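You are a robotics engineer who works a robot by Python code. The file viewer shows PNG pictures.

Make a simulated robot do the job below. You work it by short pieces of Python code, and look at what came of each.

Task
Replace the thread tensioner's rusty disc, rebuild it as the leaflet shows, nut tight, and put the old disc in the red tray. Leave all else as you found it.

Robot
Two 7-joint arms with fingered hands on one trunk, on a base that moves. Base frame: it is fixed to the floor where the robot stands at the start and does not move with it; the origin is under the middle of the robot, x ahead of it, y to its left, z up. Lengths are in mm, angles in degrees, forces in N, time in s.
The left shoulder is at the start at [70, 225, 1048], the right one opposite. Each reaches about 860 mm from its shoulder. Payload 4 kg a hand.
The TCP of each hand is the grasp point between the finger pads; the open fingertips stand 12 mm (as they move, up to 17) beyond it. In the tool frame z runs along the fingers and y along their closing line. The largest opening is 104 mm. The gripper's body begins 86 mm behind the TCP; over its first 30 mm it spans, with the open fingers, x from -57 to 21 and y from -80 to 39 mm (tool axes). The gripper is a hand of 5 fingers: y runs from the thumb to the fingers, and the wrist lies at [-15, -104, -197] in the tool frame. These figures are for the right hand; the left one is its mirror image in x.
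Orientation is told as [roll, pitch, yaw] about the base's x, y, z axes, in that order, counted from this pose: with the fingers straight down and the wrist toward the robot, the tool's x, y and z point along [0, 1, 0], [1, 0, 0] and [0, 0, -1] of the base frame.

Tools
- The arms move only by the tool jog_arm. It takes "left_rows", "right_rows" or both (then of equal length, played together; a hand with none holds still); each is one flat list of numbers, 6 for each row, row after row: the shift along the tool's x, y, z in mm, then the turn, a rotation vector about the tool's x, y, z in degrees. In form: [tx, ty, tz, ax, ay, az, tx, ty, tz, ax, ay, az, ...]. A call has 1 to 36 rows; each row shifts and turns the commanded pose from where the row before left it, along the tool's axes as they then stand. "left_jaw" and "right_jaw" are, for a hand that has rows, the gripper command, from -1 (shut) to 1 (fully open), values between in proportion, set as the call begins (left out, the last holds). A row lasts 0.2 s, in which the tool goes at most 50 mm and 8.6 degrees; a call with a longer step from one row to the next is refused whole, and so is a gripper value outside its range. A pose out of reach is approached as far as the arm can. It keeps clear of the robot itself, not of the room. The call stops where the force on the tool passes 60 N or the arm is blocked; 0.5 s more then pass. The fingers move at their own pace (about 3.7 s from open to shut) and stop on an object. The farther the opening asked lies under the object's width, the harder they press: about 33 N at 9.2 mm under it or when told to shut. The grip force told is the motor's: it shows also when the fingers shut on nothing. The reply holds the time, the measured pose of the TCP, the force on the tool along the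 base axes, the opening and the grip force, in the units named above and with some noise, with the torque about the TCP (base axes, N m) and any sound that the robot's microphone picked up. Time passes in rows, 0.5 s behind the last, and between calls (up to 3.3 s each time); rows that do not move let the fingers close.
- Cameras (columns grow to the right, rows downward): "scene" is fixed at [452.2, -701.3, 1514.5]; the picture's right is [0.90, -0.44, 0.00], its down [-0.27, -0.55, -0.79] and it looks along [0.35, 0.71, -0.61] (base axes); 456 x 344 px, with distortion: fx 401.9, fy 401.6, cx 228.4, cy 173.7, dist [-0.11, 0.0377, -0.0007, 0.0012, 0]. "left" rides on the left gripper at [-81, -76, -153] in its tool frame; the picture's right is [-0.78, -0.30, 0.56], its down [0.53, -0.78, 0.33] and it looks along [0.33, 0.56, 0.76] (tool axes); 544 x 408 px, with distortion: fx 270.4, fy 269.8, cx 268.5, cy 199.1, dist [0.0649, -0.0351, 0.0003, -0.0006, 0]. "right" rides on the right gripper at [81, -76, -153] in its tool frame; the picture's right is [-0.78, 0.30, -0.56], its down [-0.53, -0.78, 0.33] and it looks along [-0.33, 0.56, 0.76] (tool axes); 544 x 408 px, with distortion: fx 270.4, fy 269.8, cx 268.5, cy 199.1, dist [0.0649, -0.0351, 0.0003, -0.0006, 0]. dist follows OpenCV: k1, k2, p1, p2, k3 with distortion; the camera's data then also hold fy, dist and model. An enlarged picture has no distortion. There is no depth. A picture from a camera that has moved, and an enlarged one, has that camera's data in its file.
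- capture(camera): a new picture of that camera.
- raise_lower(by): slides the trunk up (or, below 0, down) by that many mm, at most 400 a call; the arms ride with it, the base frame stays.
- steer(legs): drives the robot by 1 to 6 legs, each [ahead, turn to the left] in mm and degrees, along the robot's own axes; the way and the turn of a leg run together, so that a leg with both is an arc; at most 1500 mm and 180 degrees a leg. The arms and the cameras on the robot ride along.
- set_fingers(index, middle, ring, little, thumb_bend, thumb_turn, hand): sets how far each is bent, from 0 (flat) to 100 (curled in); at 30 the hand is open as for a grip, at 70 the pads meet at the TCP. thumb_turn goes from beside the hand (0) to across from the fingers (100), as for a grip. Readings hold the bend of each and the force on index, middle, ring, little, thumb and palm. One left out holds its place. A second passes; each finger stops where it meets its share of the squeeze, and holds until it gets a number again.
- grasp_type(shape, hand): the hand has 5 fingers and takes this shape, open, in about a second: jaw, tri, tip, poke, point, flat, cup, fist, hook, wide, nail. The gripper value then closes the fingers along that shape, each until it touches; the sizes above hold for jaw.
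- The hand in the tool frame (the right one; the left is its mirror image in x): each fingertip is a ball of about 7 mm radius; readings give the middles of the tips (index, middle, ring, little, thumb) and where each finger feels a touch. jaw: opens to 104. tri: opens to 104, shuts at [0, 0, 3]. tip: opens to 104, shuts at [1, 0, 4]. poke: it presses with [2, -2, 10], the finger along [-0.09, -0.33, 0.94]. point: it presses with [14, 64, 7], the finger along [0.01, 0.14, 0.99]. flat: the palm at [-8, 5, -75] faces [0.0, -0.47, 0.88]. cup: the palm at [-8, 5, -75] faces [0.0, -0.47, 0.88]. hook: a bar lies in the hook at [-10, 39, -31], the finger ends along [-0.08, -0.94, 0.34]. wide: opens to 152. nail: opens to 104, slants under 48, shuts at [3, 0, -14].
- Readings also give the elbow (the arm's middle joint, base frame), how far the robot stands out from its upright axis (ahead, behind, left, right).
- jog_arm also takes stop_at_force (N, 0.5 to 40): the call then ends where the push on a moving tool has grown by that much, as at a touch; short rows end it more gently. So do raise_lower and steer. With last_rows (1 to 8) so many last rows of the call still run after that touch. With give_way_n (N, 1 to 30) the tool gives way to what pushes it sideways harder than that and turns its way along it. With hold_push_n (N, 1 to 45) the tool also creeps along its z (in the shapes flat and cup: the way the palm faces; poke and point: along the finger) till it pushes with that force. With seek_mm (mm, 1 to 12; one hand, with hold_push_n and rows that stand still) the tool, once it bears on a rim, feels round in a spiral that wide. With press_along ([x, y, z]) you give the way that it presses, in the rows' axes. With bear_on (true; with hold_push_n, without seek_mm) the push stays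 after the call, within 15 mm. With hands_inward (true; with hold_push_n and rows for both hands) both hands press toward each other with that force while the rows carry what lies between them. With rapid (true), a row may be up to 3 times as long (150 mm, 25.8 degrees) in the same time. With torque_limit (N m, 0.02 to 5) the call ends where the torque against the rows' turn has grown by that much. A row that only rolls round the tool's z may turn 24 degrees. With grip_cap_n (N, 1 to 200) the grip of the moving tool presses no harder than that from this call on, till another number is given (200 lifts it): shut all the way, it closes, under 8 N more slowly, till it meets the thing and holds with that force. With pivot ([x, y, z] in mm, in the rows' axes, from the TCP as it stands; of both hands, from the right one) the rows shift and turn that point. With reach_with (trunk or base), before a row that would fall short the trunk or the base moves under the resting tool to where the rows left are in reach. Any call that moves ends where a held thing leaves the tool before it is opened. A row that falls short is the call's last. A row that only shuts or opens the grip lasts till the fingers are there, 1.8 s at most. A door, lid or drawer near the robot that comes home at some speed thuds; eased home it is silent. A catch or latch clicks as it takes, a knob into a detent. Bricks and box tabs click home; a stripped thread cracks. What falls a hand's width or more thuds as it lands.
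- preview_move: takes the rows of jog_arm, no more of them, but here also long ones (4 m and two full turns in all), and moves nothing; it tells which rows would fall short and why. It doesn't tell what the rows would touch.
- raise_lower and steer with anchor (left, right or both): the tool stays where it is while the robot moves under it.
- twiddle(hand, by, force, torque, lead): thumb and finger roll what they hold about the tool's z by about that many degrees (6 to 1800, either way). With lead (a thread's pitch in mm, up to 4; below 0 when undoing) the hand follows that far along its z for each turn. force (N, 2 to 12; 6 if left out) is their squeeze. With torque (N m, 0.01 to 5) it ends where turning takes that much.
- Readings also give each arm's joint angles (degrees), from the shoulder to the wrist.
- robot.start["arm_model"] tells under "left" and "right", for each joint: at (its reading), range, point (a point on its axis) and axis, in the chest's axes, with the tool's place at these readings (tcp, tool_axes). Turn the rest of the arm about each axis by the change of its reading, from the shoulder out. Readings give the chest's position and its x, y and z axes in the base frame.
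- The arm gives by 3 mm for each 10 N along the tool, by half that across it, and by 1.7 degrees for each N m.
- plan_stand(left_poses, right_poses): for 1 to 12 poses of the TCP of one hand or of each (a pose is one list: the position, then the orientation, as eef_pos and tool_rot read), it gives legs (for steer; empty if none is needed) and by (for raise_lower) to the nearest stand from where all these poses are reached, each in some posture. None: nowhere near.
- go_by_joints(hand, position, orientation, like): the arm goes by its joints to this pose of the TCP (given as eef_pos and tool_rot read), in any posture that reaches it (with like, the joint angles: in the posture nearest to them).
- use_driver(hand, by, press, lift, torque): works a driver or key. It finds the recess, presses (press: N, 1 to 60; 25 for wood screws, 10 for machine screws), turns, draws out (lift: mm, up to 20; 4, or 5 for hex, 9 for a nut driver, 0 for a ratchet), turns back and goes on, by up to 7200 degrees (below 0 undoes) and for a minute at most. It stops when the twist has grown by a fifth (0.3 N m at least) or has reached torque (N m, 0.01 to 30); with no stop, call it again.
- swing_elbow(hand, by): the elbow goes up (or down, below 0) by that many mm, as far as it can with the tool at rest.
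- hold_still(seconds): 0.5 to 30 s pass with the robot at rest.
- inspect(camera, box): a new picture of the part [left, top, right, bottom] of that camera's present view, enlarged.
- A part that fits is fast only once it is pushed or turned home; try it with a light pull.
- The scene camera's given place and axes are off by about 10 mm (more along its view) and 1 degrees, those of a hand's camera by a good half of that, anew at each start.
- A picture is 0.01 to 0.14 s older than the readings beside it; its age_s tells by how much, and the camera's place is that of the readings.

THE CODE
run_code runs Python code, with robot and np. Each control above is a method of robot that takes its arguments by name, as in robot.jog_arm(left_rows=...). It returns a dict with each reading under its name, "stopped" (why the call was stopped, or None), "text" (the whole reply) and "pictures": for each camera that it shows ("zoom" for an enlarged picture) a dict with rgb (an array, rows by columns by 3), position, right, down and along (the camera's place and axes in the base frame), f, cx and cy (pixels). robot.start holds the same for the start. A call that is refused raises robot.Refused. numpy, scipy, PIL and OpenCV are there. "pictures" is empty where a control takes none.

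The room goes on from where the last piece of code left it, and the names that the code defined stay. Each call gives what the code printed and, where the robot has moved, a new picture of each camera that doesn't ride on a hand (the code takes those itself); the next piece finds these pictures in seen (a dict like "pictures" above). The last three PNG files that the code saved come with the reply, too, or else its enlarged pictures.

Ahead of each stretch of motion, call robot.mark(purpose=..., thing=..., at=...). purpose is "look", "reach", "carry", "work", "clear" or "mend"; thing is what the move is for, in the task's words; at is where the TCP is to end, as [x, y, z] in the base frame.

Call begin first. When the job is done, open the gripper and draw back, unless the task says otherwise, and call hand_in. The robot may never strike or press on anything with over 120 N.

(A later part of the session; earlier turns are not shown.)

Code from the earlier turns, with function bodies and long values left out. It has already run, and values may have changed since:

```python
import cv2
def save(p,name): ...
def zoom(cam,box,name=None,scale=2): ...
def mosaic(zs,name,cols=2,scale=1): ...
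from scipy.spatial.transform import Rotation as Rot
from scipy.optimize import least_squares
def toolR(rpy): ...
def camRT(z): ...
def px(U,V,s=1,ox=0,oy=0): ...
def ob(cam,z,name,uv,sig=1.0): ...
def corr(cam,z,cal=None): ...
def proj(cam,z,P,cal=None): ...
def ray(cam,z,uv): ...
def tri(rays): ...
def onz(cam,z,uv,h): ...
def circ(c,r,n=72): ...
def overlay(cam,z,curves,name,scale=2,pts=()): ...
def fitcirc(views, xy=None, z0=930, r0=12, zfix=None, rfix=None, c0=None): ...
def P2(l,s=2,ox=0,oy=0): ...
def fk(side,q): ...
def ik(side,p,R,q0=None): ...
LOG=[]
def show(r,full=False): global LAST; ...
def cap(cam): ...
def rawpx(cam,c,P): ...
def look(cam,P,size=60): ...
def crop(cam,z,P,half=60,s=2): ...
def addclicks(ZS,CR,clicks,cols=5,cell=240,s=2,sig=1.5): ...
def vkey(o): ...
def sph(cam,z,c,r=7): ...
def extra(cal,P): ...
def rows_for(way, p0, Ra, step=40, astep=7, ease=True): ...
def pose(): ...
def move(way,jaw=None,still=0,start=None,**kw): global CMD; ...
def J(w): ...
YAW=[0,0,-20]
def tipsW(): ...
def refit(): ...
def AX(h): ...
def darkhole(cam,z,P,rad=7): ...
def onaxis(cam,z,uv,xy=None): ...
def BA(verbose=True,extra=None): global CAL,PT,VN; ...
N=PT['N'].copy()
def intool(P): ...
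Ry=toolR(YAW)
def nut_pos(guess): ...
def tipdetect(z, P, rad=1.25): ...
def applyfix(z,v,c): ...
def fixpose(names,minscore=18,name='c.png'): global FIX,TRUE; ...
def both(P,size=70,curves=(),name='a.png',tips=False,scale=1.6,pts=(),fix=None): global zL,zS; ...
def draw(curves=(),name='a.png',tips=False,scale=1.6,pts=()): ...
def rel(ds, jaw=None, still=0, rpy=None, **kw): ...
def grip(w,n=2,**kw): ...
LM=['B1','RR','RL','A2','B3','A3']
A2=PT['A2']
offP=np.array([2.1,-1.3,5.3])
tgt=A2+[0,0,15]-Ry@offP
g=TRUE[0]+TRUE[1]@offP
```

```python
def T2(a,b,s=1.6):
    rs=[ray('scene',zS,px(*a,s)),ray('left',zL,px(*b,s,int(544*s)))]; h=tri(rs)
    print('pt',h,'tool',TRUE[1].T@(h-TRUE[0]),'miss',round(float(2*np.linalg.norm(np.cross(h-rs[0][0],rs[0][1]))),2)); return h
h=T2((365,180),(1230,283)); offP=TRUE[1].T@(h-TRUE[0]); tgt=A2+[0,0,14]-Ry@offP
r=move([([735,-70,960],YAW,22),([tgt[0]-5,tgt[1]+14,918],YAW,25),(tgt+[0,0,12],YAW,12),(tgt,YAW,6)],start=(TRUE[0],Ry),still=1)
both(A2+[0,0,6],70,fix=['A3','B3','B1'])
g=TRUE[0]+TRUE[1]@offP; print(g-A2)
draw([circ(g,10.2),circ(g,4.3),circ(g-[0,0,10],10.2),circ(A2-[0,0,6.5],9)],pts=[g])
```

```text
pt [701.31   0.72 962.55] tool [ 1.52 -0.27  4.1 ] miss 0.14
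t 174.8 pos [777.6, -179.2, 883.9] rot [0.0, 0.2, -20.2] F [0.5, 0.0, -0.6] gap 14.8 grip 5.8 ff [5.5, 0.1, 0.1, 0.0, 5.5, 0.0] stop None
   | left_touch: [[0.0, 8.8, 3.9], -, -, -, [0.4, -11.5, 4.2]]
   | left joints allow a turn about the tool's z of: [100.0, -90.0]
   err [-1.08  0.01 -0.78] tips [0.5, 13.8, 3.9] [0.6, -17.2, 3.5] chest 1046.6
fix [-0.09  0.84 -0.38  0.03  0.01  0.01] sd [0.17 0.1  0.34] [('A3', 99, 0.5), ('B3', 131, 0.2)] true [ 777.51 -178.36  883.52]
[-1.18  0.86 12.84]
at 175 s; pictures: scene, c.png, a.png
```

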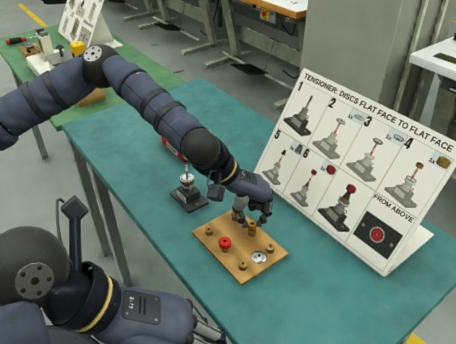

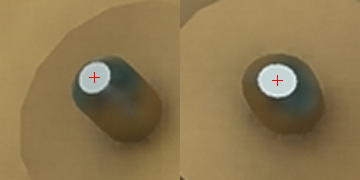

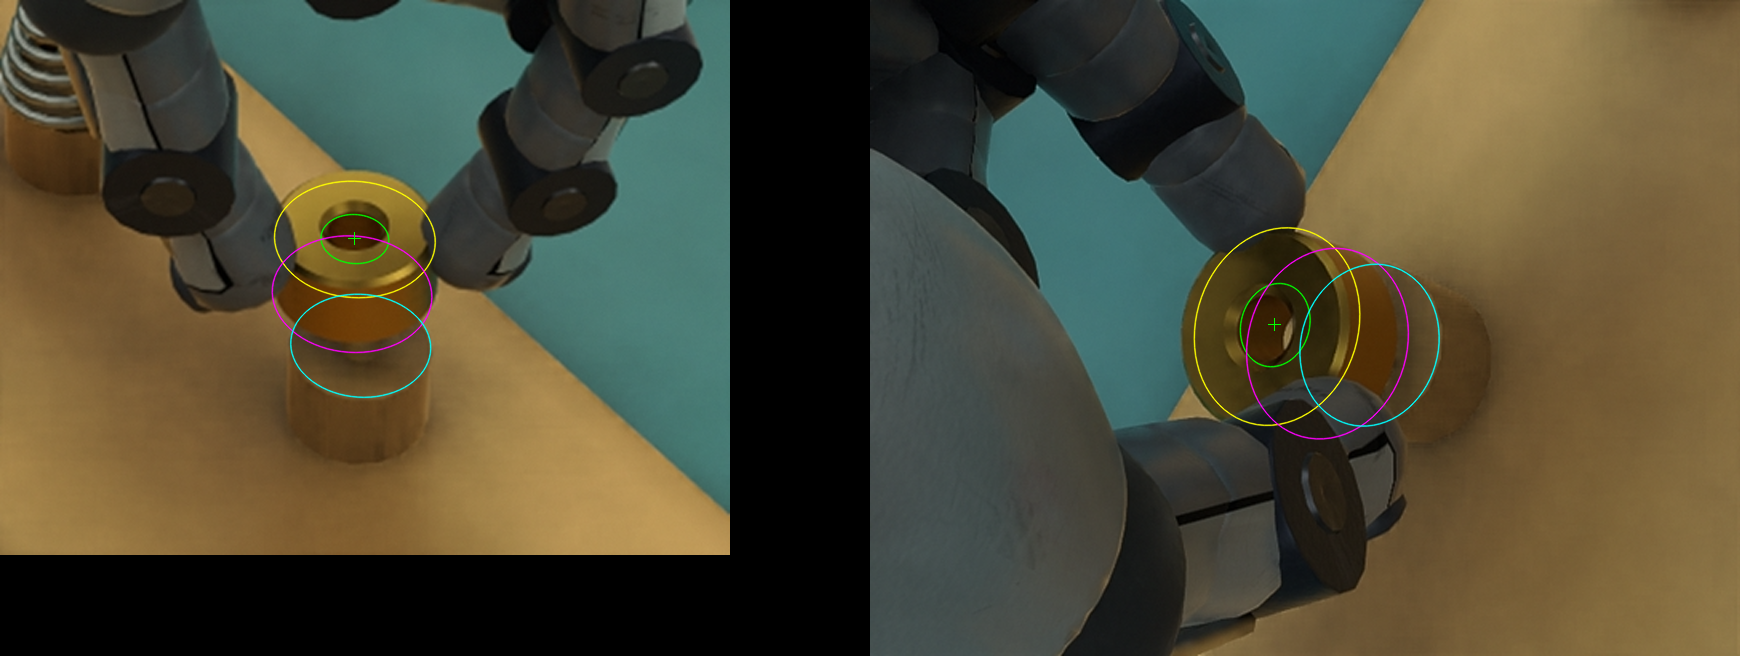

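```python
h=T2((354,226),(1261,325)); e=(A2-h); print(e)
r=rel([([e[0],e[1],-2.5],3.5),([e[0],e[1],e[2]+3.5-2.5],1.7)],stop_at_force=2.5)
both(A2+[0,0,2],70,fix=['A3','B3','B1'])
g=A2+[0,0,3.5]
draw([circ(g,10.2),circ(g,4.3),circ(g-[0,0,10],10.2)],pts=[g])
```

```text
pt [ 778.03 -176.13  880.9 ] tool [ 2.27 -0.27  2.62] miss 0.03
[  0.92  -1.56 -14.32]
t 177.2 pos [780.0, -181.7, 872.4] rot [0.0, 0.2, -20.2] F [0.4, -0.6, 0.8] gap 14.9 grip 6.6 ff [6.0, 0.0, 0.0, 0.0, 6.1, 0.1] stop stopped in row 8 (left hand): the force on the tool changed by as much as was asked; the commanded pose now lies on the row's line, as far along as the tool got
   | left_touch: [[1.2, 8.8, 4.0], -, -, -, [-0.1, -12.0, 3.4]]
   | left joints allow a turn about the tool's z of: [100.0, -90.0]
   | stopped in row 8 (left hand): the force on the tool changed by as much as was asked; the commanded pose now lies on the row's line, as far along as the tool got
   err [ 1.57 -1.79  2.2 ] tips [0.5, 13.8, 3.9] [0.6, -17.2, 3.5] chest 1046.6
fix [ 1.13  1.01  0.28 -0.01 -0.01 -0.01] sd [0.17 0.1  0.33] [('A3', 101, 0.2), ('B3', 126, 0.4)] true [ 781.13 -180.69  872.68]
at 177 s; pictures: scene, c.png, a.png
```

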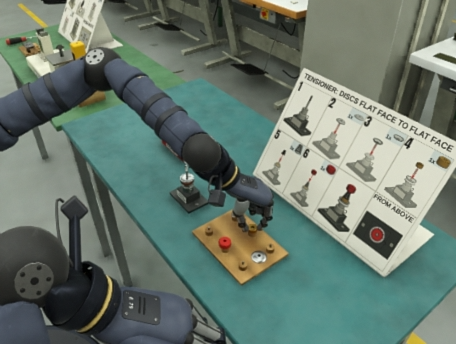

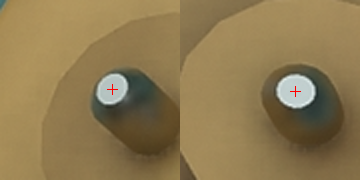

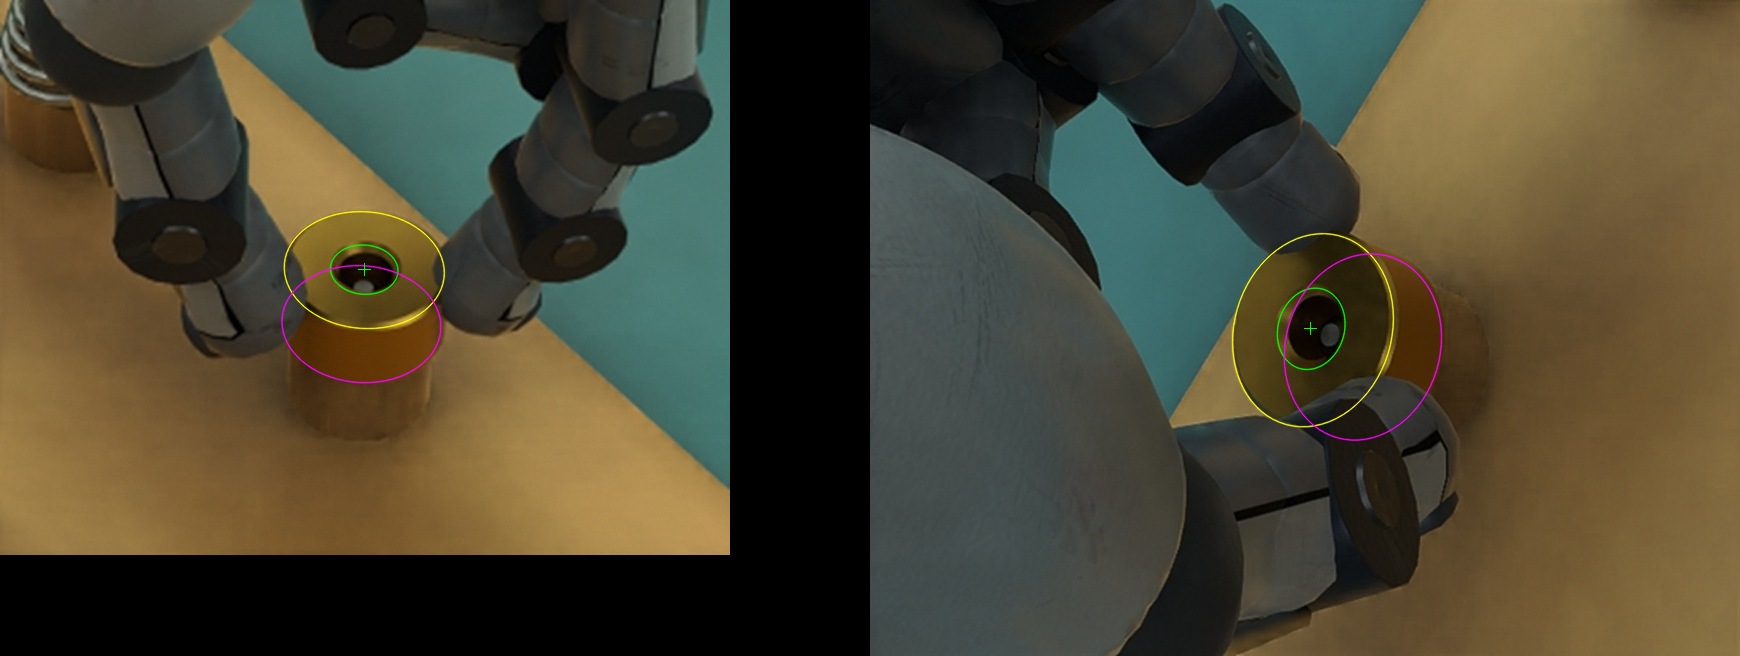

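```python
k=T2((370,30),(1162,237))
print(LAST['left_fingertips'],LAST['left_bend'])
SPC=T2((364,267),(1310,327))
both(TRUE[0]+[0,0,30],100,fix=['A3','B3'])
def TL(p): return TRUE[0]+TRUE[1]@np.array(p,float)
draw([circ(TL([0,-1,-41]),2.9),circ(TL([0,-1,-33.5]),2.9)],pts=[k])
```

```text
pt [ 771.07 -185.36  917.  ] tool [ -7.86  -7.98 -44.3 ] miss 9.43
[[0.5, 13.8, 3.9], [8.4, -2.9, -57.6], [25.4, -4.5, -66.2], [37.1, -5.5, -71.0], [0.6, -17.2, 3.5]] [64.0, 100.0, 100.0, 100.0, 63.0, 100.0]
pt [ 778.81 -177.87  870.62] tool [ 1.84 -3.15  2.07] miss 0.15
fix [ 1.13  1.01  0.28 -0.01 -0.01 -0.01] sd [0.17 0.1  0.33] [('A3', 96, 0.2), ('B3', 137, 0.4)] true [ 781.13 -180.69  872.68]
at 177 s; pictures: c.png, a.png
```

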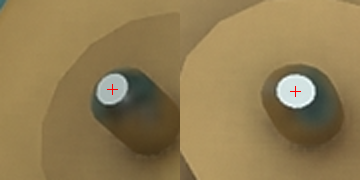

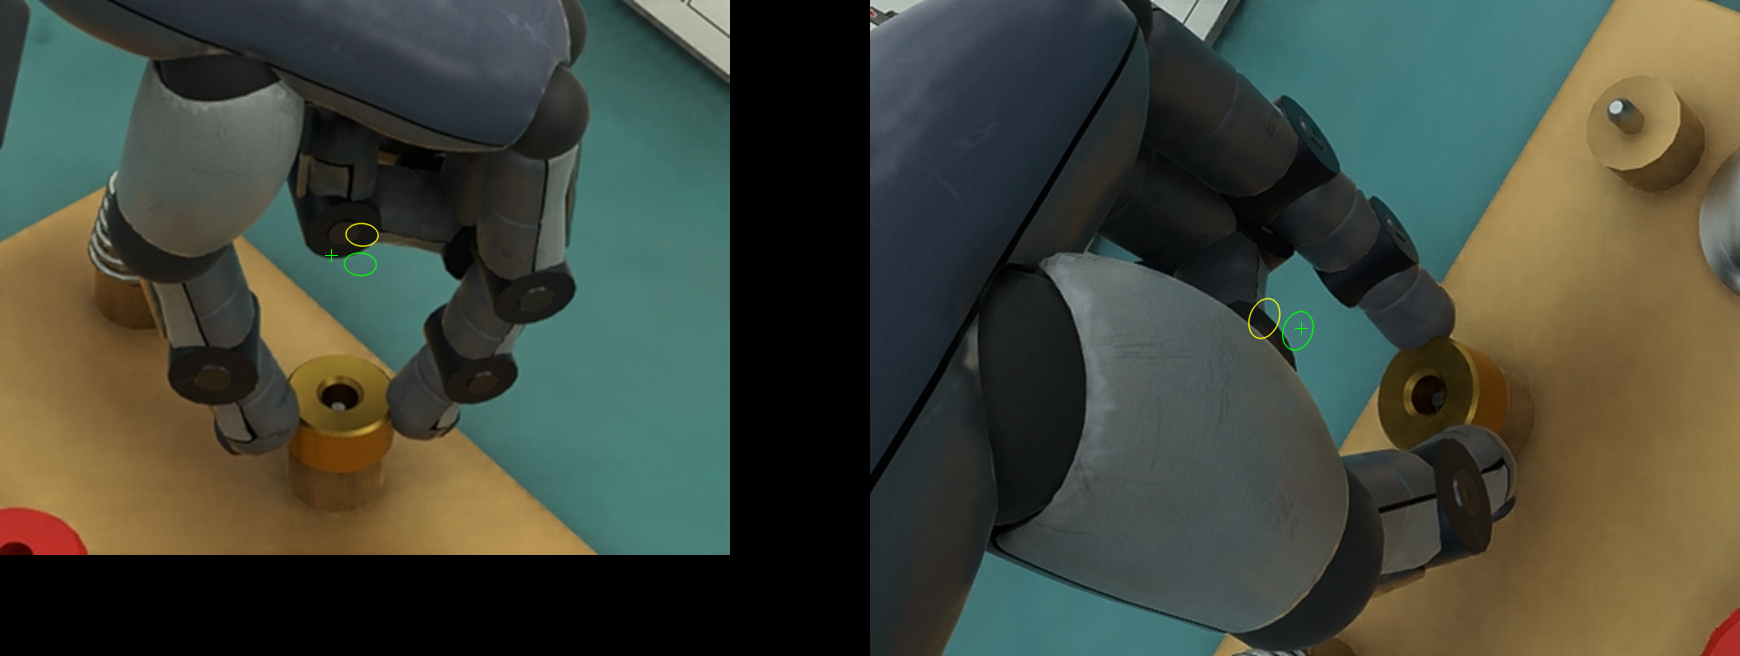

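```python
Ry=toolR([0,0.15,-20.2]); RL_=Ry@Rot.from_euler('y',-10,degrees=True).as_matrix()
CE=np.array([779.4,-181.1,872.4]); CRot=Ry.copy(); VAR=np.array([.15,.15,.9])
def go(way,**kw):
    global CE,CRot,VAR
    r=move(way,start=(CE,CRot),**kw); L=np.linalg.norm(CMD[0]-CE); CE,CRot=CMD[0].copy(),CMD[1].copy(); VAR=VAR+(0.002*L)**2
    if r['stopped']:
        CE[2]=r['left_eef_pos'][2]; VAR[2]=1.2
    return r
def upd():
    global CE,VAR
    d=TRUE[0]-CE; K=VAR/(VAR+.8); CE=CE+K*d; VAR=VAR*(1-K); print('true-cmd',d,'CE',CE)
PIN=np.array([0,-.8,3.5])
def at(P,R): return np.array(P,float)-R@PIN
def pinch(): return TRUE[0]+TRUE[1]@PIN
robot.mark(purpose='clear',thing='spacer',at=[779,-181,895])
r=grip(30,1)
robot.mark(purpose='reach',thing='upper disc',at=at(AX(907.4),RL_).tolist())
r=go([([CE[0],CE[1],897],Ry,13),([752,-120,945],Ry,30),([N[0]+12,-22,966],RL_,32),(at(AX(953),RL_),RL_,14),(at(AX(920),RL_),RL_,12),(at(AX(907.4),RL_),RL_,7)],jaw=J(43),still=1)
LM=['B1','RR','RL','B3','A3']
both(AX(920),80,fix=LM); upd()
draw([circ(AX(908.3),16.5)],pts=[pinch()],tips=True)
print(pinch()-AX(907.4))
```

```text
t 178.7 pos [779.7, -181.9, 873.0] rot [0.0, 0.2, -20.2] F [-0.4, 0.0, -0.1] gap 28.2 grip 0.1 ff [0.0, 0.0, 0.0, 0.1, 0.1, 0.0] stop None
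   | left_mean force: [0.14, -0.16, 0.52]
   | left joints allow a turn about the tool's z of: [100.0, -90.0]
   tips [0.4, 22.1, 4.1] [0.7, -22.5, 3.0] [7.7, -4.3, -48.7]
t 182.5 pos [700.8, -0.4, 912.2] rot [-9.8, 0.2, -20.1] F [0.3, -0.2, -0.3] gap 38.9 grip 0.0 ff [0.0, 0.1, 0.0, 0.1, 0.0, 0.1] stop None
   | left joints allow a turn about the tool's z of: [200.0, -150.0]
   err [-0.33 -1.58  1.36] tips [0.4, 28.5, 3.6] [0.4, -28.5, 2.4] chest 1046.7
fix [ 0.42 -0.48 -0.24  0.07  0.03 -0.06] sd [0.21 0.17 0.38] [('B1', 116, 0.3), ('RR', 101, 0.3), ('B3', 76, 0.3), ('A3', 83, 0.6)] true [701.22  -0.88 911.96]
true-cmd [ 0.09 -2.06  1.11] CE [701.15   0.6  911.48]
[ 0.09 -2.05  1.11]
at 183 s; pictures: scene, c.png, a.png
```

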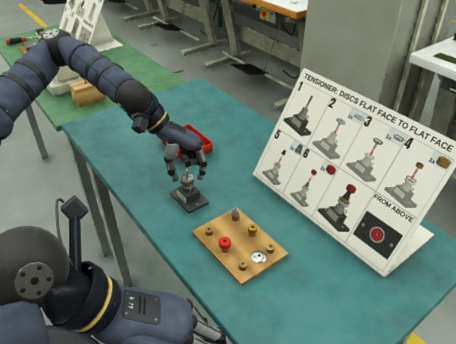

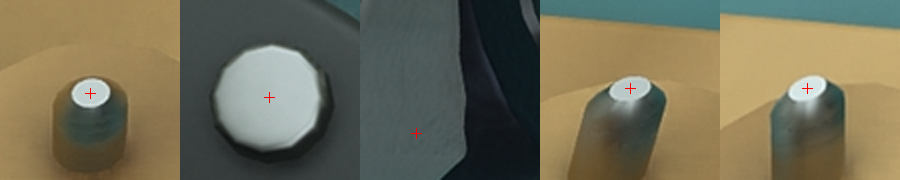

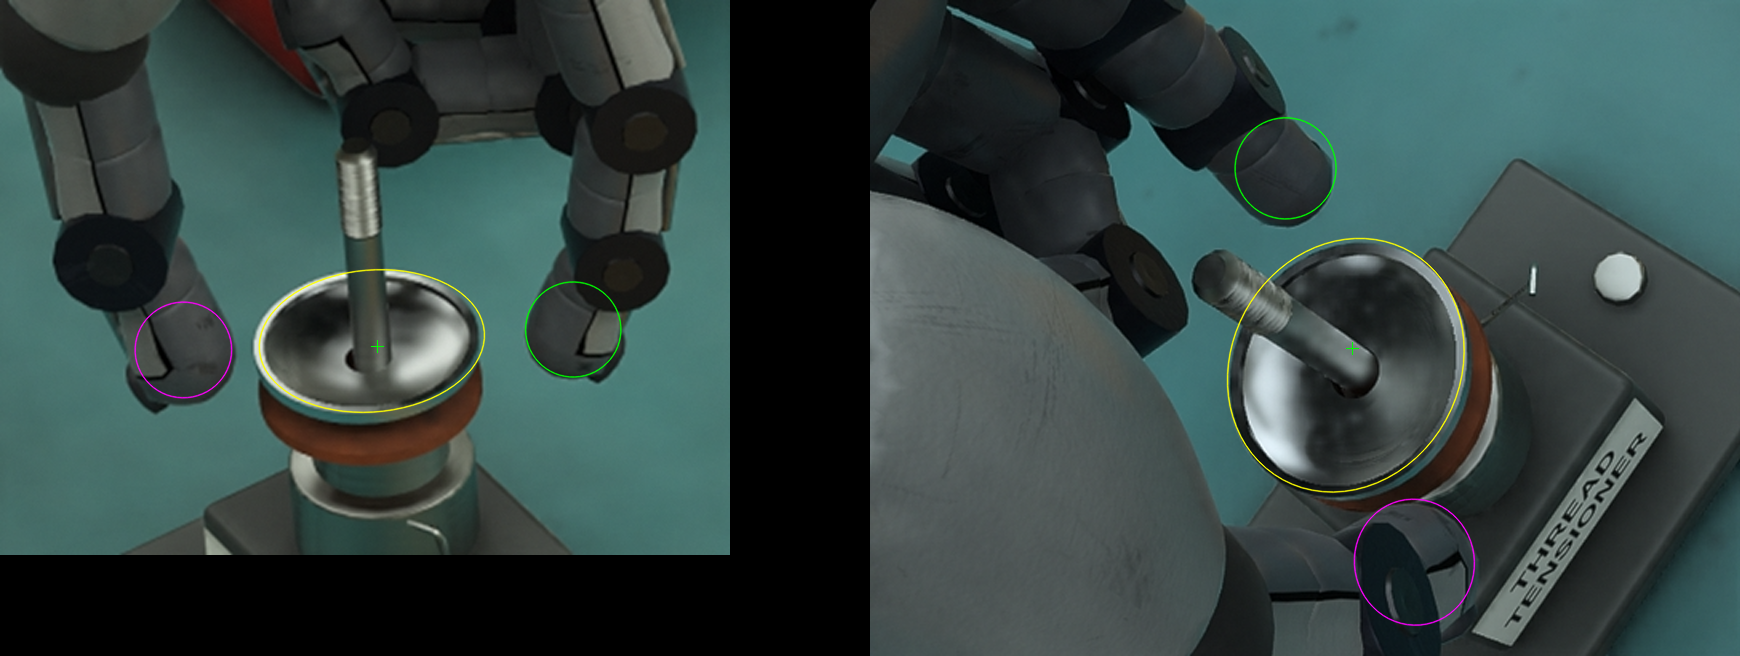

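```python
r=go([(CE+[-.3,1.2,-1.0],RL_,3)],jaw=J(38))
LM=['B1','RR','B3','A3']
both(AX(920),80,fix=LM); upd()
draw([circ(AX(908.3),16.5)],pts=[pinch()],tips=True)
print(pinch()-AX(907.4))
```

```text
t 183.1 pos [702.3, 2.7, 910.4] rot [-9.9, 0.2, -19.9] F [0.1, 0.6, 0.1] gap 37.2 grip 0.1 ff [0.1, 0.1, 0.1, 0.1, 0.1, 0.0] stop None
   | left joints allow a turn about the tool's z of: [200.0, -150.0]
   err [ 1.45  0.9  -0.08] tips [0.0, 26.2, 3.0] [-0.5, -28.0, 3.2] chest 1046.7
fix [ 0.36  1.81 -0.55  0.07 -0.04 -0.  ] sd [0.22 0.17 0.4 ] [('B1', 113, 0.6), ('RR', 103, 0.3), ('B3', 80, 0.2), ('A3', 79, 0.3)] true [702.66   4.51 909.85]
true-cmd [ 1.81  2.71 -0.64] CE [701.25   2.4  910.25]
[ 1.54  3.34 -1.  ]
at 183 s; pictures: scene, c.png, a.png
```

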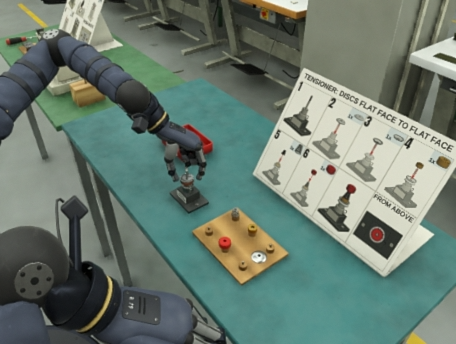

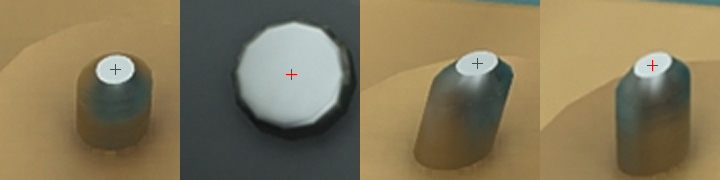

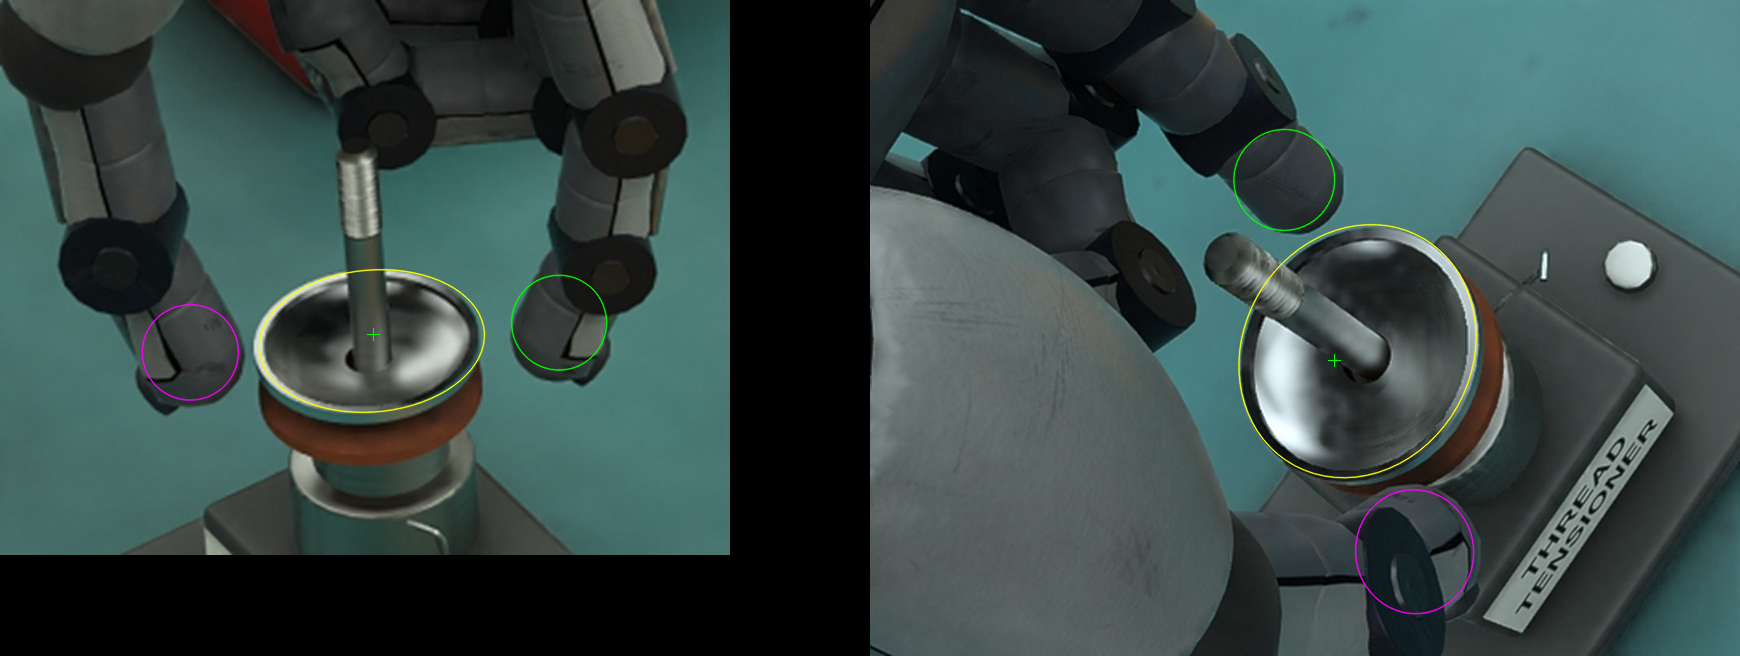

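```python
prev=None
for l in LOG[-16:]:
    q=np.array(l['left_joint angles']); P,Q,_=fk('left',q); Rc=np.array(l['chest axes']).T
    print(l['time_s'],q,'dq',(q-prev) if prev is not None else '', 'fk-read',Rc@P+l['chest position']-l['left_eef_pos'],l['chest axes'][0],l['left_elbow']); prev=q
def jac(q):
    P,Q,_=fk('left',q); Jp=[];Jr=[]
    for i in range(7):
        d=np.zeros(7);d[i]=.01;P2_,Q2,_=fk('left',q+d);Jp.append(Rc@(P2_-P)/.01);Jr.append(Rc@np.degrees(Rot.from_matrix(Q2@Q.T).as_rotvec())/.01)
    return np.array(Jp).T,np.array(Jr).T
print(*jac(q),sep='\n')
```

```text
150.5 [ 115.6   18.7 -119.6   94.2   74.7  -58.4   82.8] dq  fk-read [ 0.38 -0.46  1.5 ] [0.9382, -0.3461, -0.0002] [572.4, 146.1, 1169.4]
154.0 [ 128.6   53.  -122.1  116.6   76.1  -62.3   66.8] dq [ 13.   34.3  -2.5  22.4   1.4  -3.9 -16. ] fk-read [1.11 0.14 0.77] [0.9382, -0.3461, -0.0002] [514.1, 342.4, 1167.5]
155.5 [ 128.6   53.  -122.   116.6   76.2  -62.4   66.7] dq [ 0.   0.   0.1  0.   0.1 -0.1 -0.1] fk-read [0.83 0.07 0.93] [0.9382, -0.3461, -0.0001] [514.1, 342.4, 1167.5]
157.5 [ 132.5   52.5 -120.6  114.6   81.8  -64.9   63. ] dq [ 3.9 -0.5  1.4 -2.   5.6 -2.5 -3.7] fk-read [ 1.53 -0.76  0.74] [0.9382, -0.3461, -0.0001] [506.9, 341.6, 1182.9]
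160.1 [ 115.6   29.4 -120.8   91.5   76.9  -54.5   69.1] dq [-16.9 -23.1  -0.2 -23.1  -4.9  10.4   6.1] fk-read [0.6  0.18 0.46] [0.9382, -0.3461, -0.0003] [567.1, 206.9, 1163.9]
162.4 [ 114.5   29.8 -121.1   92.    75.2  -53.9   70.1] dq [-1.1  0.4 -0.3  0.5 -1.7  0.6  1. ] fk-read [0.42 0.46 2.02] [0.9382, -0.3461, 0.0] [573.6, 210.8, 1157.8]
163.9 [ 114.5   29.8 -121.2   92.    75.2  -53.9   70.2] dq [ 0.   0.  -0.1  0.   0.   0.   0.1] fk-read [0.53 1.09 1.68] [0.9382, -0.3461, -0.0002] [573.6, 210.8, 1157.8]
167.3 [ 127.2   53.2 -121.8  116.8   74.8  -62.1   67.3] dq [12.7 23.4 -0.6 24.8 -0.4 -8.2 -2.9] fk-read [-0.79 -0.79  1.2 ] [0.9382, -0.3461, -0.0003] [515.9, 343.4, 1165.0]
167.9 [ 127.9   52.4 -123.   116.8   74.8  -61.3   68.1] dq [ 0.7 -0.8 -1.2  0.   0.   0.8  0.8] fk-read [-0.57  0.23  1.04] [0.9382, -0.3461, -0.0002] [518.3, 339.9, 1168.9]
169.2 [ 127.9   52.4 -123.   116.8   74.8  -61.3   68.1] dq [0. 0. 0. 0. 0. 0. 0.] fk-read [-0.56  0.4   0.71] [0.9382, -0.3461, 0.0] [518.3, 339.9, 1168.9]
171.8 [ 131.5   52.1 -119.2  114.    81.8  -65.6   62.9] dq [ 3.6 -0.3  3.8 -2.8  7.  -4.3 -5.2] fk-read [-0.14  0.24  1.14] [0.9382, -0.3461, -0.0001] [507.7, 341.6, 1181.1]
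174.8 [ 112.3   19.7 -118.7   80.3   80.   -55.1   67.3] dq [-19.2 -32.4   0.5 -33.7  -1.8  10.5   4.4] fk-read [ 0.93 -0.26  1.83] [0.9382, -0.3461, -0.0004] [575.8, 150.0, 1159.2]
177.2 [ 111.1   19.3 -118.9   79.9   78.9  -54.6   68.1] dq [-1.2 -0.4 -0.2 -0.4 -1.1  0.5  0.8] fk-read [-0.83  0.71  2.62] [0.9382, -0.3461, 0.0] [576.6, 148.6, 1150.3]
178.7 [ 111.    19.3 -118.9   79.9   78.8  -54.6   68.2] dq [-0.1  0.   0.   0.  -0.1  0.   0.1] fk-read [-0.44  1.01  0.98] [0.9382, -0.3461, -0.0002] [576.6, 148.6, 1150.3]
182.5 [ 123.3   59.6 -119.5  116.8   76.1  -55.3   66.1] dq [12.3 40.3 -0.6 36.9 -2.7 -0.7 -2.1] fk-read [0.86 1.56 0.57] [0.9382, -0.3461, -0.0001] [507.3, 370.3, 1137.4]
183.1 [ 123.2   59.8 -119.6  116.9   75.9  -55.2   66.1] dq [-0.1  0.2 -0.1  0.1 -0.2  0.1  0. ] fk-read [-0.64 -0.4   0.95] [0.9382, -0.3461, -0.0001] [509.9, 371.3, 1137.6]
[[ 2.22  1.94  0.79 -6.94 -2.99  0.04 -0.  ]
 [-0.82  5.16 -3.74 -2.47 -0.84 -3.54 -0.62]
 [ 8.14  0.02  7.05 -1.92 -0.91  1.51  0.26]]
[[-0.35 -0.51 -0.69  0.2  -0.3  -0.86 -0.52]
 [-0.94  0.19 -0.67  0.19  0.94 -0.21  0.33]
 [ 0.    0.84 -0.28 -0.96  0.13 -0.47  0.79]]
at 183 s; pictures: none, as the robot has not moved
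```

```python
Rct=np.array([[-.77625,-.2974,.5559],[.53495,-.7773,.3312],[.3336,.5545,.76245]]).T; U,_,Vv=np.linalg.svd(Rct); Rct=U@Vv
tct=np.array([-81,-76,-153.])
def tool_of(z):
    R,t=camRT(z); Rt=R@Rct.T; return t-Rt@tct,Rt
def fixpose(names,minscore=30,name=None):
    global FIX,TRUE,FC
    L=[];T=[]
    for n in names:
        z=look('left',PT[n],60)
        if z is None: continue
        try: uv,sc=tipdetect(z,PT[n],3.9 if n[0]=='R' else 1.25)
        except Exception as e: continue
        if name:
            cr=crop('left',z,PT[n],45); q=(uv-cr['o']+.5)*2-.5; cv2.drawMarker(cr['rgb'],(int(round(q[0])),int(round(q[1]))),(255,0,0),cv2.MARKER_CROSS,10,1); T.append(cr)
        if sc>minscore: L.append((n,z,uv,sc))
    z0=cap('left'); FC=tool_of(z0)[0]
    def f(v): return np.concatenate([(proj('left',applyfix(z,v,FC),PT[n])-uv)/(1.8 if n[0]=='R' else .8) for n,z,uv,sc in L]+[(v-[.3,.9,.2,0,0,0])/np.array([.7,.7,.7,.07,.07,.07])])
    s=least_squares(f,np.zeros(6),loss='soft_l1',f_scale=2); FIX=s.x
    TRUE=tool_of(applyfix(z0,FIX,FC))
    print('fix',FIX,'sd',np.sqrt(np.diag(np.linalg.inv(s.jac.T@s.jac)))[:3],[(n,int(sc),round(float(np.linalg.norm(s.fun[2*i:2*i+2])),1)) for i,(n,z,uv,sc) in enumerate(L)],'true',TRUE[0])
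def both(P,size=70,curves=(),name='a.png',tips=False,scale=1.6,pts=(),fix=None):
    global zS,zL
    zS=look('scene',P,size); zL=look('left',P,size)
    if fix: fixpose(fix); zL=applyfix(zL,FIX,FC)
    draw(curves,name,tips,scale,pts)
def tipsW(): return [TRUE[0]+TRUE[1]@np.array(LAST['left_fingertips'][i]) for i in (0,4)]
def upd():
    global CE,CRot
    print('true-cmd',TRUE[0]-CE,np.degrees(Rot.from_matrix(TRUE[1]@CRot.T).as_rotvec())); CE=TRUE[0].copy(); CRot=TRUE[1].copy()
both(AX(920),80,fix=LM); upd()
draw([circ(AX(908.3),16.5)],pts=[pinch()],tips=True)
print(pinch()-AX(907.4))
```

```text
fix [ 0.44  1.85 -0.71  0.03 -0.01 -0.01] sd [0.19 0.17 0.35] [('B1', 109, 0.3), ('RR', 99, 0.2), ('B3', 79, 0.3), ('A3', 81, 0.3)] true [700.59   3.73 909.08]
true-cmd [-0.67  1.34 -1.17] [ 0.14 -0.06  0.19]
[-0.54  2.56 -1.77]
at 183 s; pictures: a.png
```

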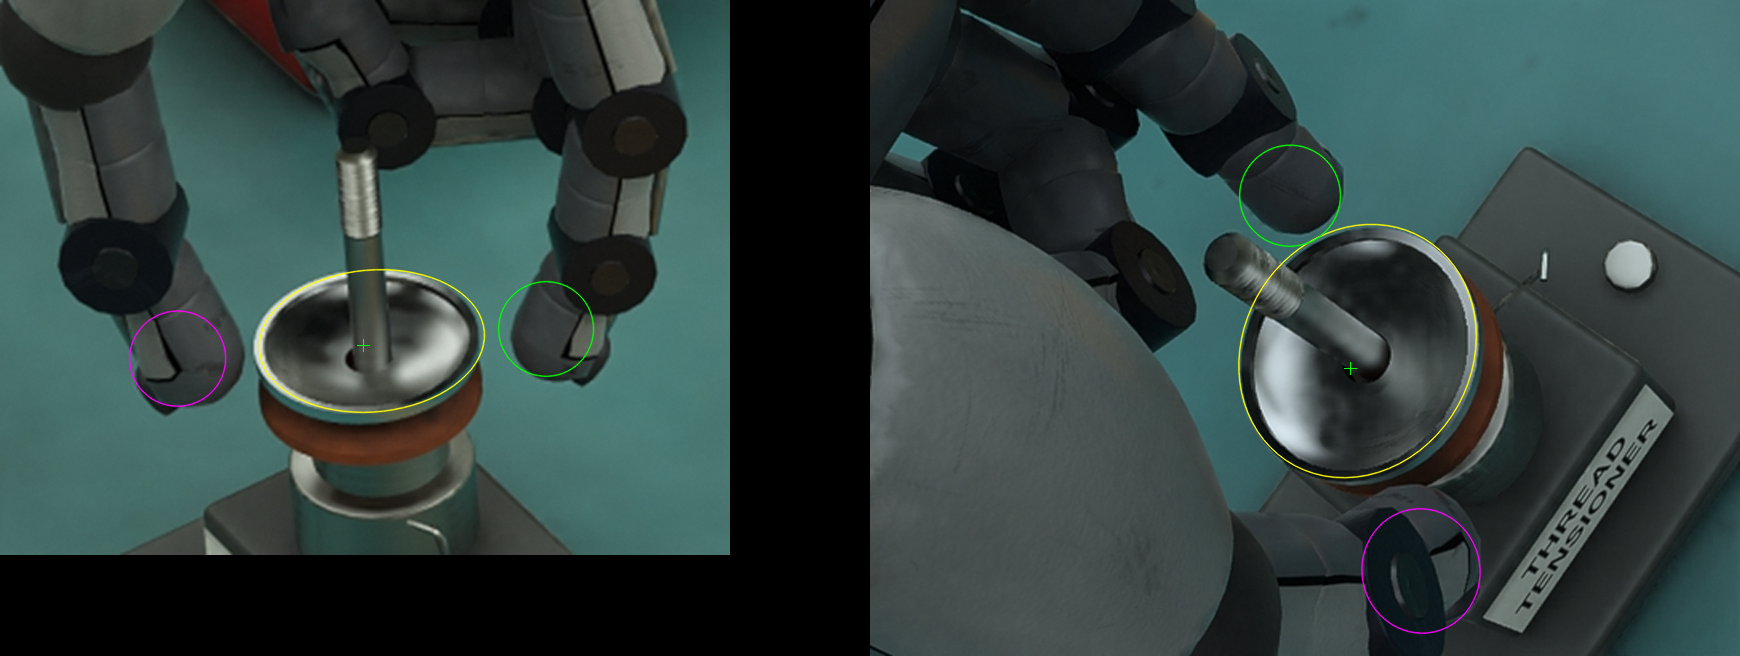

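```python
def fitball(ptsS,ptsL,zs,zl,c0,s=1.6):
    rs=[ray('scene',zs,px(*a,s)) for a in ptsS]+[ray('left',zl,px(*b,s,int(544*s))) for b in ptsL]
    f=lambda x:[np.linalg.norm(np.cross(x[:3]-t,d))-x[3] for t,d in rs]
    o=least_squares(f,np.r_[c0,7.5]); return o.x
a=T2((561,330),(1288,178)); b=T2((189,350),(1417,553)); print((a+b)/2)
d=T2((367,341),(1359,354))
tw=tipsW()
mosaic([overlay(cam,applyfix(look(cam,t,30),FIX,FC) if cam=='left' else look(cam,t,30),[sph(cam,zS if cam=='scene' else zL,t,rr)],None,1.3) for t,rr in((a,7.3),(b,8)) for cam in('scene','left')],'a.png')
```

```text
pt [726.96  -7.18 906.26] tool [-0.74 28.53  2.92] miss 0.26
pt [675.24  11.11 907.86] tool [ -1.5  -26.34   1.56] miss 0.48
[701.1    1.97 907.06]
pt [699.27   1.08 907.96] tool [-2.7  -0.32  1.6 ] miss 0.57
at 183 s; pictures: a.png
```

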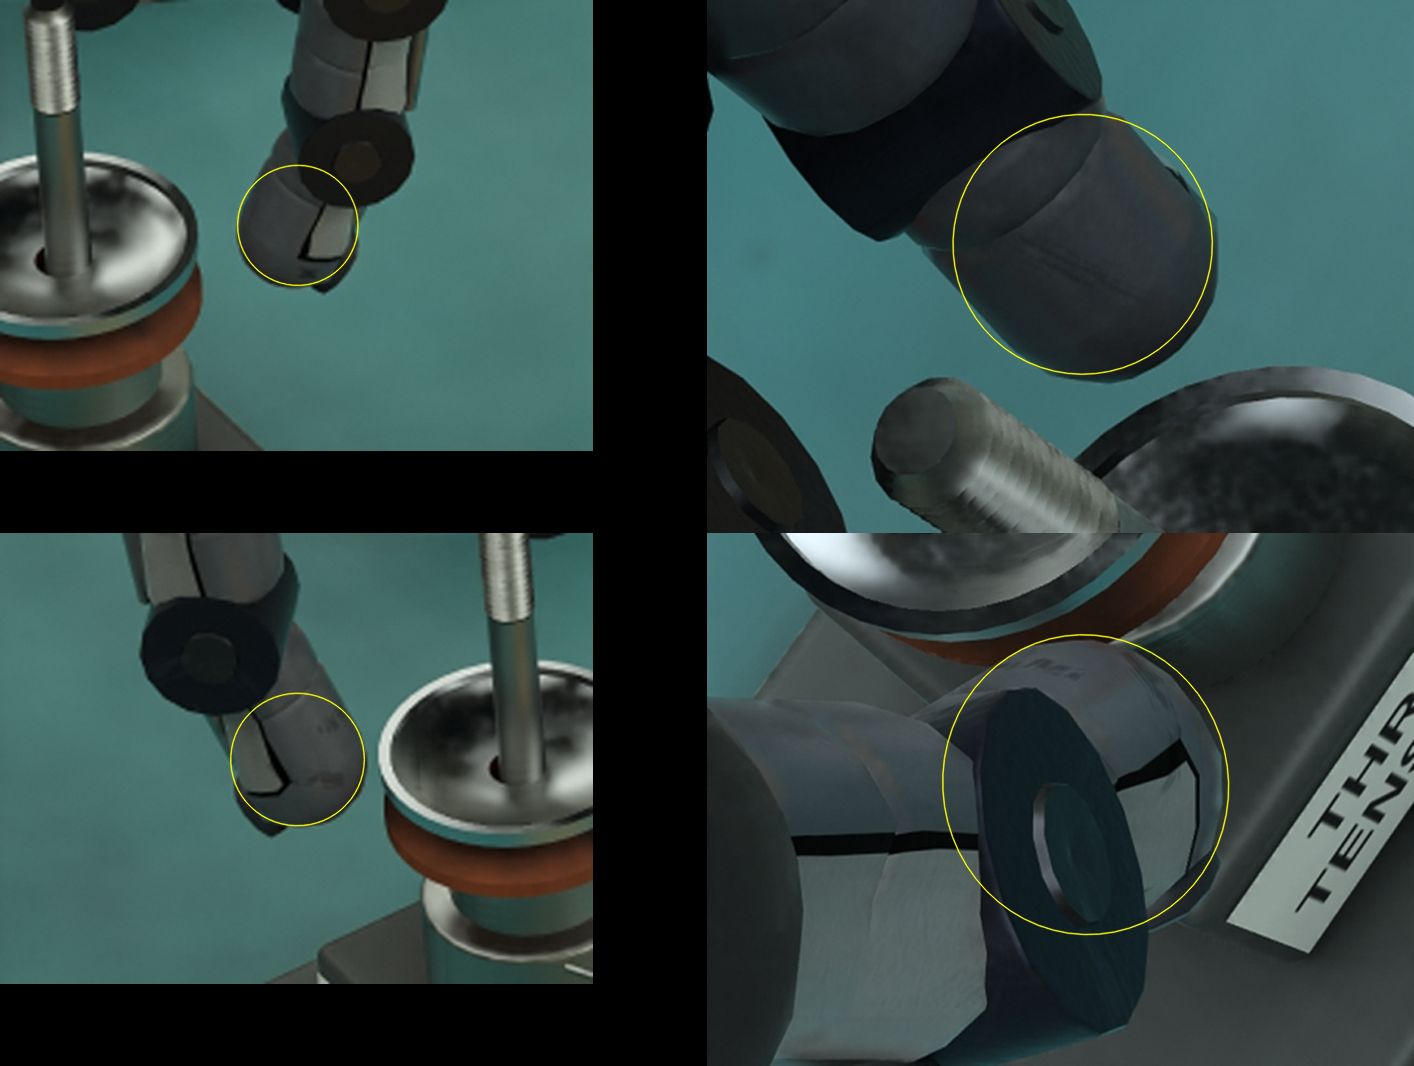

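```python
sh=np.array([-1.1,1.6,-1.1]); tct=tct-sh; TRUE=(TRUE[0]+TRUE[1]@sh,TRUE[1]); upd()
RL_=CRot.copy()
r=go([(CE+[-1.1,-1.0,0.3],CRot,3)])
fixpose(LM); upd(); print(pinch()-d)
assert np.linalg.norm((pinch()-d)[:2])<1.2
r=grip(0,1,grip_cap_n=5)
both(AX(920),80,fix=LM); upd()
draw([circ(AX(908.3),16.5),circ(AX(898.6),16.5)],pts=[pinch()])
```

```text
true-cmd [ 1.2  -1.39  1.27] [0. 0. 0.]
t 183.5 pos [700.1, 0.1, 911.2] rot [-9.9, 0.2, -19.9] F [1.2, 0.3, 0.1] gap 36.8 grip 0.1 ff [0.0, 0.0, 0.1, 0.0, 0.0, 0.1] stop None
   | left joints allow a turn about the tool's z of: [200.0, -150.0]
   err [-0.59 -1.24  0.55] tips [0.0, 26.2, 3.0] [-0.5, -28.0, 3.2] chest 1046.7
fix [-0.33  1.02 -0.45  0.01  0.02  0.02] sd [0.2  0.17 0.34] [('B1', 110, 0.2), ('RR', 104, 0.4), ('B3', 69, 0.3), ('A3', 78, 0.3)] true [700.24   1.08 911.19]
true-cmd [-0.45 -0.26  0.54] [ 0.02 -0.07 -0.  ]
[ 0.   -0.29 -0.22]
t 184.6 pos [699.8, -0.1, 911.1] rot [-9.8, 0.3, -20.1] F [-1.9, 0.4, -0.9] gap 28.8 grip 5.2 ff [1.7, 0.0, 0.0, 0.0, 3.3, 0.1] stop None
   | left_mean force: [0.04, 0.15, -0.14]
   | left_touch: [[-0.8, 15.0, 0.6], -, -, -, [-1.1, -15.9, 1.5]]
   | left joints allow a turn about the tool's z of: [200.0, -150.0]
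   tips [-0.5, 17.1, 3.9] [-0.2, -22.2, 3.5] [7.8, -3.0, -51.5]
fix [ 0.2   1.99 -0.34  0.03  0.01 -0.06] sd [0.2  0.17 0.34] [('B1', 107, 0.6), ('RR', 107, 0.2), ('B3', 74, 0.3), ('A3', 77, 0.3)] true [699.46   0.81 910.81]
true-cmd [-0.77 -0.27 -0.38] [-0.   -0.02 -0.  ]
at 185 s; pictures: scene, a.png
```

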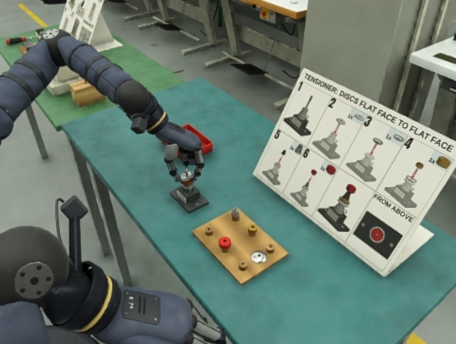

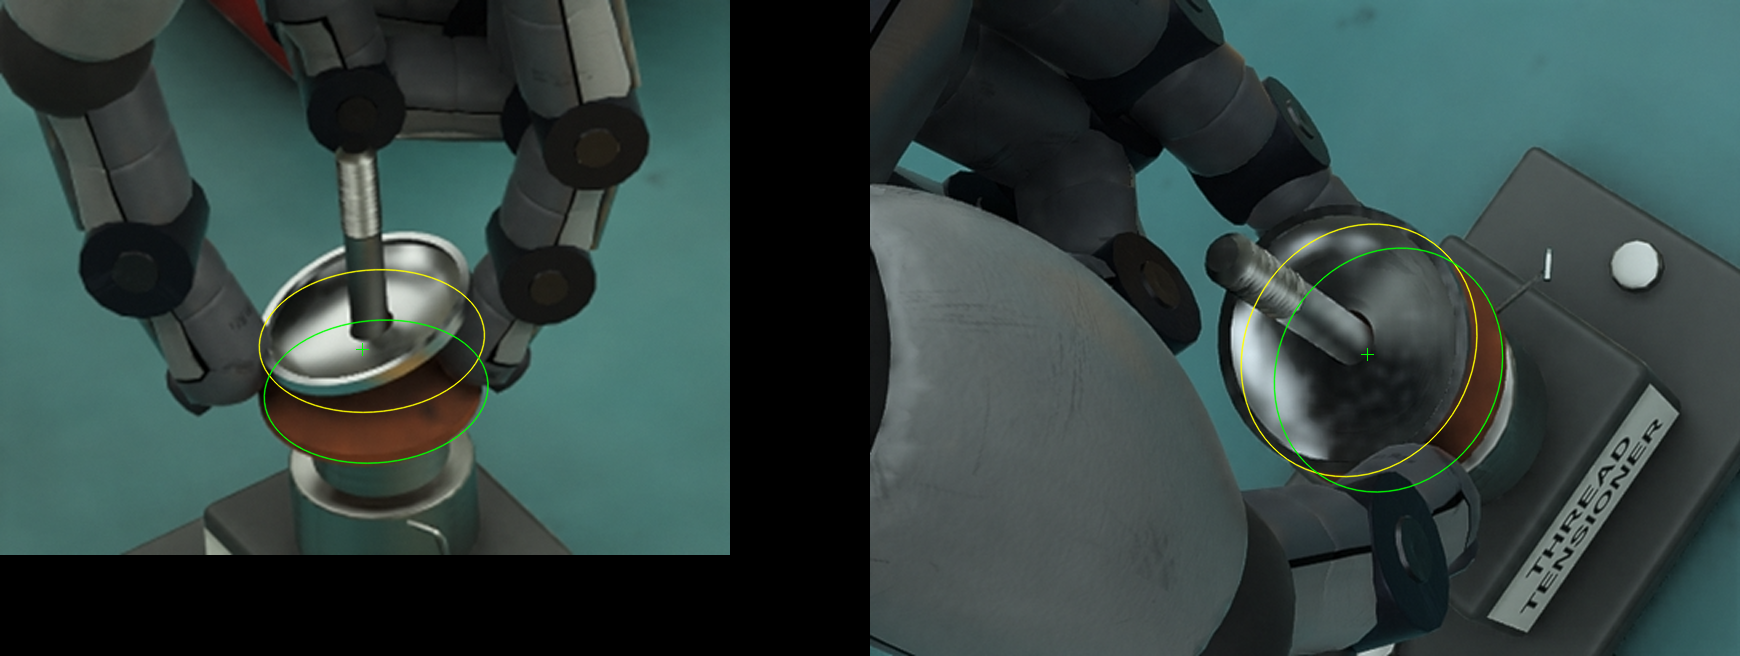

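```python
both(AX(914),55,fix=LM)
draw([],pts=[pinch()])
```

```text
fix [ 0.2   1.99 -0.34  0.03  0.01 -0.06] sd [0.2  0.17 0.34] [('B1', 112, 0.6), ('RR', 110, 0.2), ('B3', 70, 0.3), ('A3', 76, 0.3)] true [699.46   0.81 910.81]
at 185 s; pictures: a.png
```

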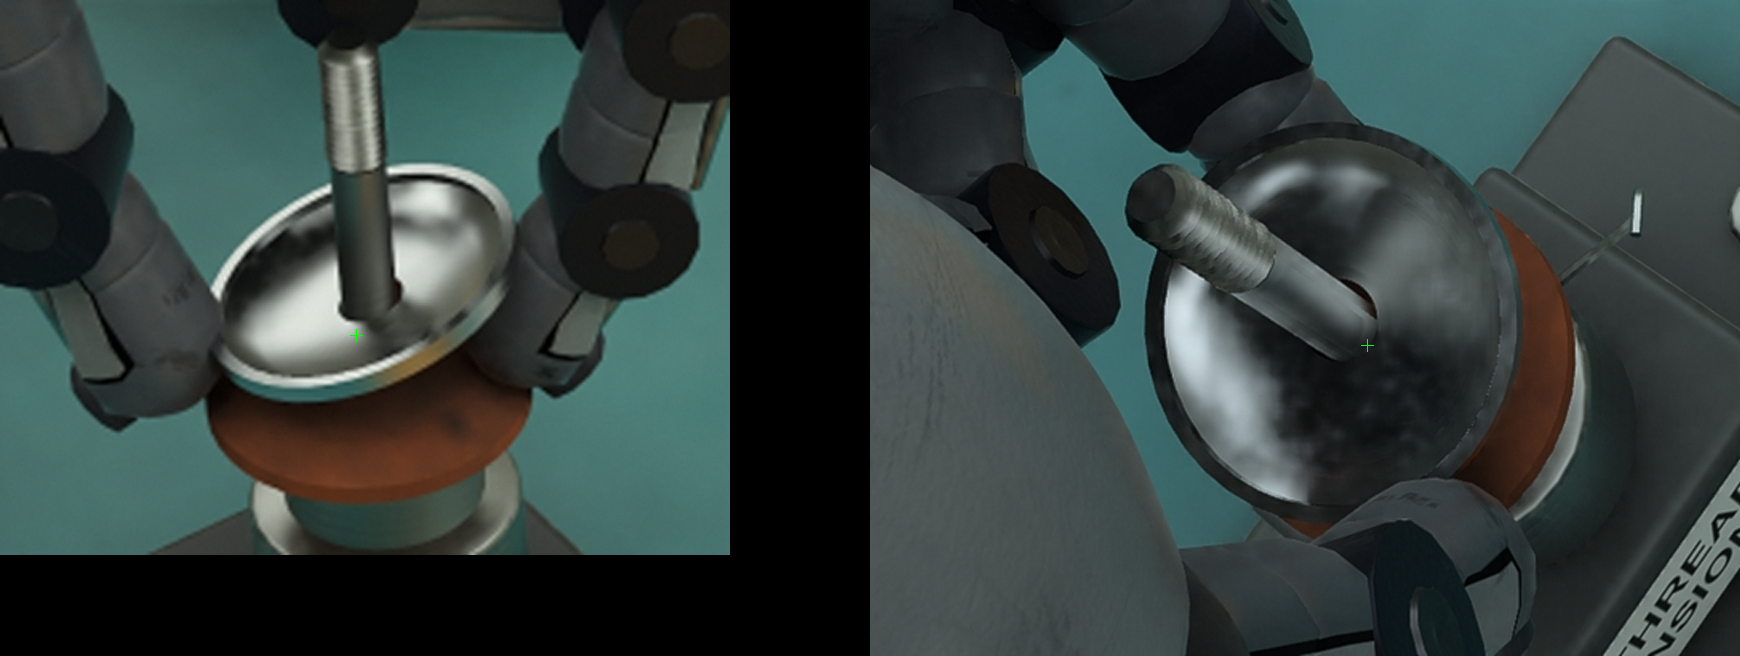

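```python
robot.mark(purpose='mend',thing='upper disc',at=at(AX(908.8),RL_).tolist())
r=grip(38,1)
RD=RL_@Rot.from_euler('x',-1.3,degrees=True).as_matrix()
r=go([(at(AX(908.8),RD),RD,3)])
both(AX(912),55,fix=LM); upd()
draw([circ(AX(908.2),16.5)],pts=[pinch()]); print(pinch()-AX(908.8))
```

```text
t 186.0 pos [700.1, -0.1, 911.2] rot [-9.8, 0.2, -20.0] F [0.5, -0.5, 0.3] gap 35.7 grip 0.2 ff [0.0, 0.0, 0.0, 0.1, 0.0, 0.0] stop None
   | left_mean force: [-0.54, 0.12, 0.01]
   | left joints allow a turn about the tool's z of: [200.0, -150.0]
   tips [0.2, 25.5, 4.2] [1.3, -26.2, 3.1] [9.2, -4.4, -47.8]
t 186.7 pos [701.2, 0.6, 911.9] rot [-10.0, -1.1, -19.9] F [-1.2, 0.7, -0.7] gap 37.4 grip 0.1 ff [0.0, 0.0, 0.1, 0.0, 0.0, 0.1] stop None
   | left joints allow a turn about the tool's z of: [200.0, -150.0]
   err [ 0.15 -0.61 -0.36] tips [0.2, 25.5, 4.2] [-0.1, -27.4, 3.1] chest 1046.7
fix [-0.44  0.53  0.23 -0.02  0.02  0.02] sd [0.2  0.17 0.34] [('B1', 102, 0.2), ('RR', 116, 0.4), ('B3', 78, 0.6), ('A3', 71, 0.4)] true [701.24   1.48 912.41]
true-cmd [0.19 0.27 0.14] [-0.1  -0.07 -0.23]
[0.19 0.27 0.14]
at 187 s; pictures: scene, a.png
```

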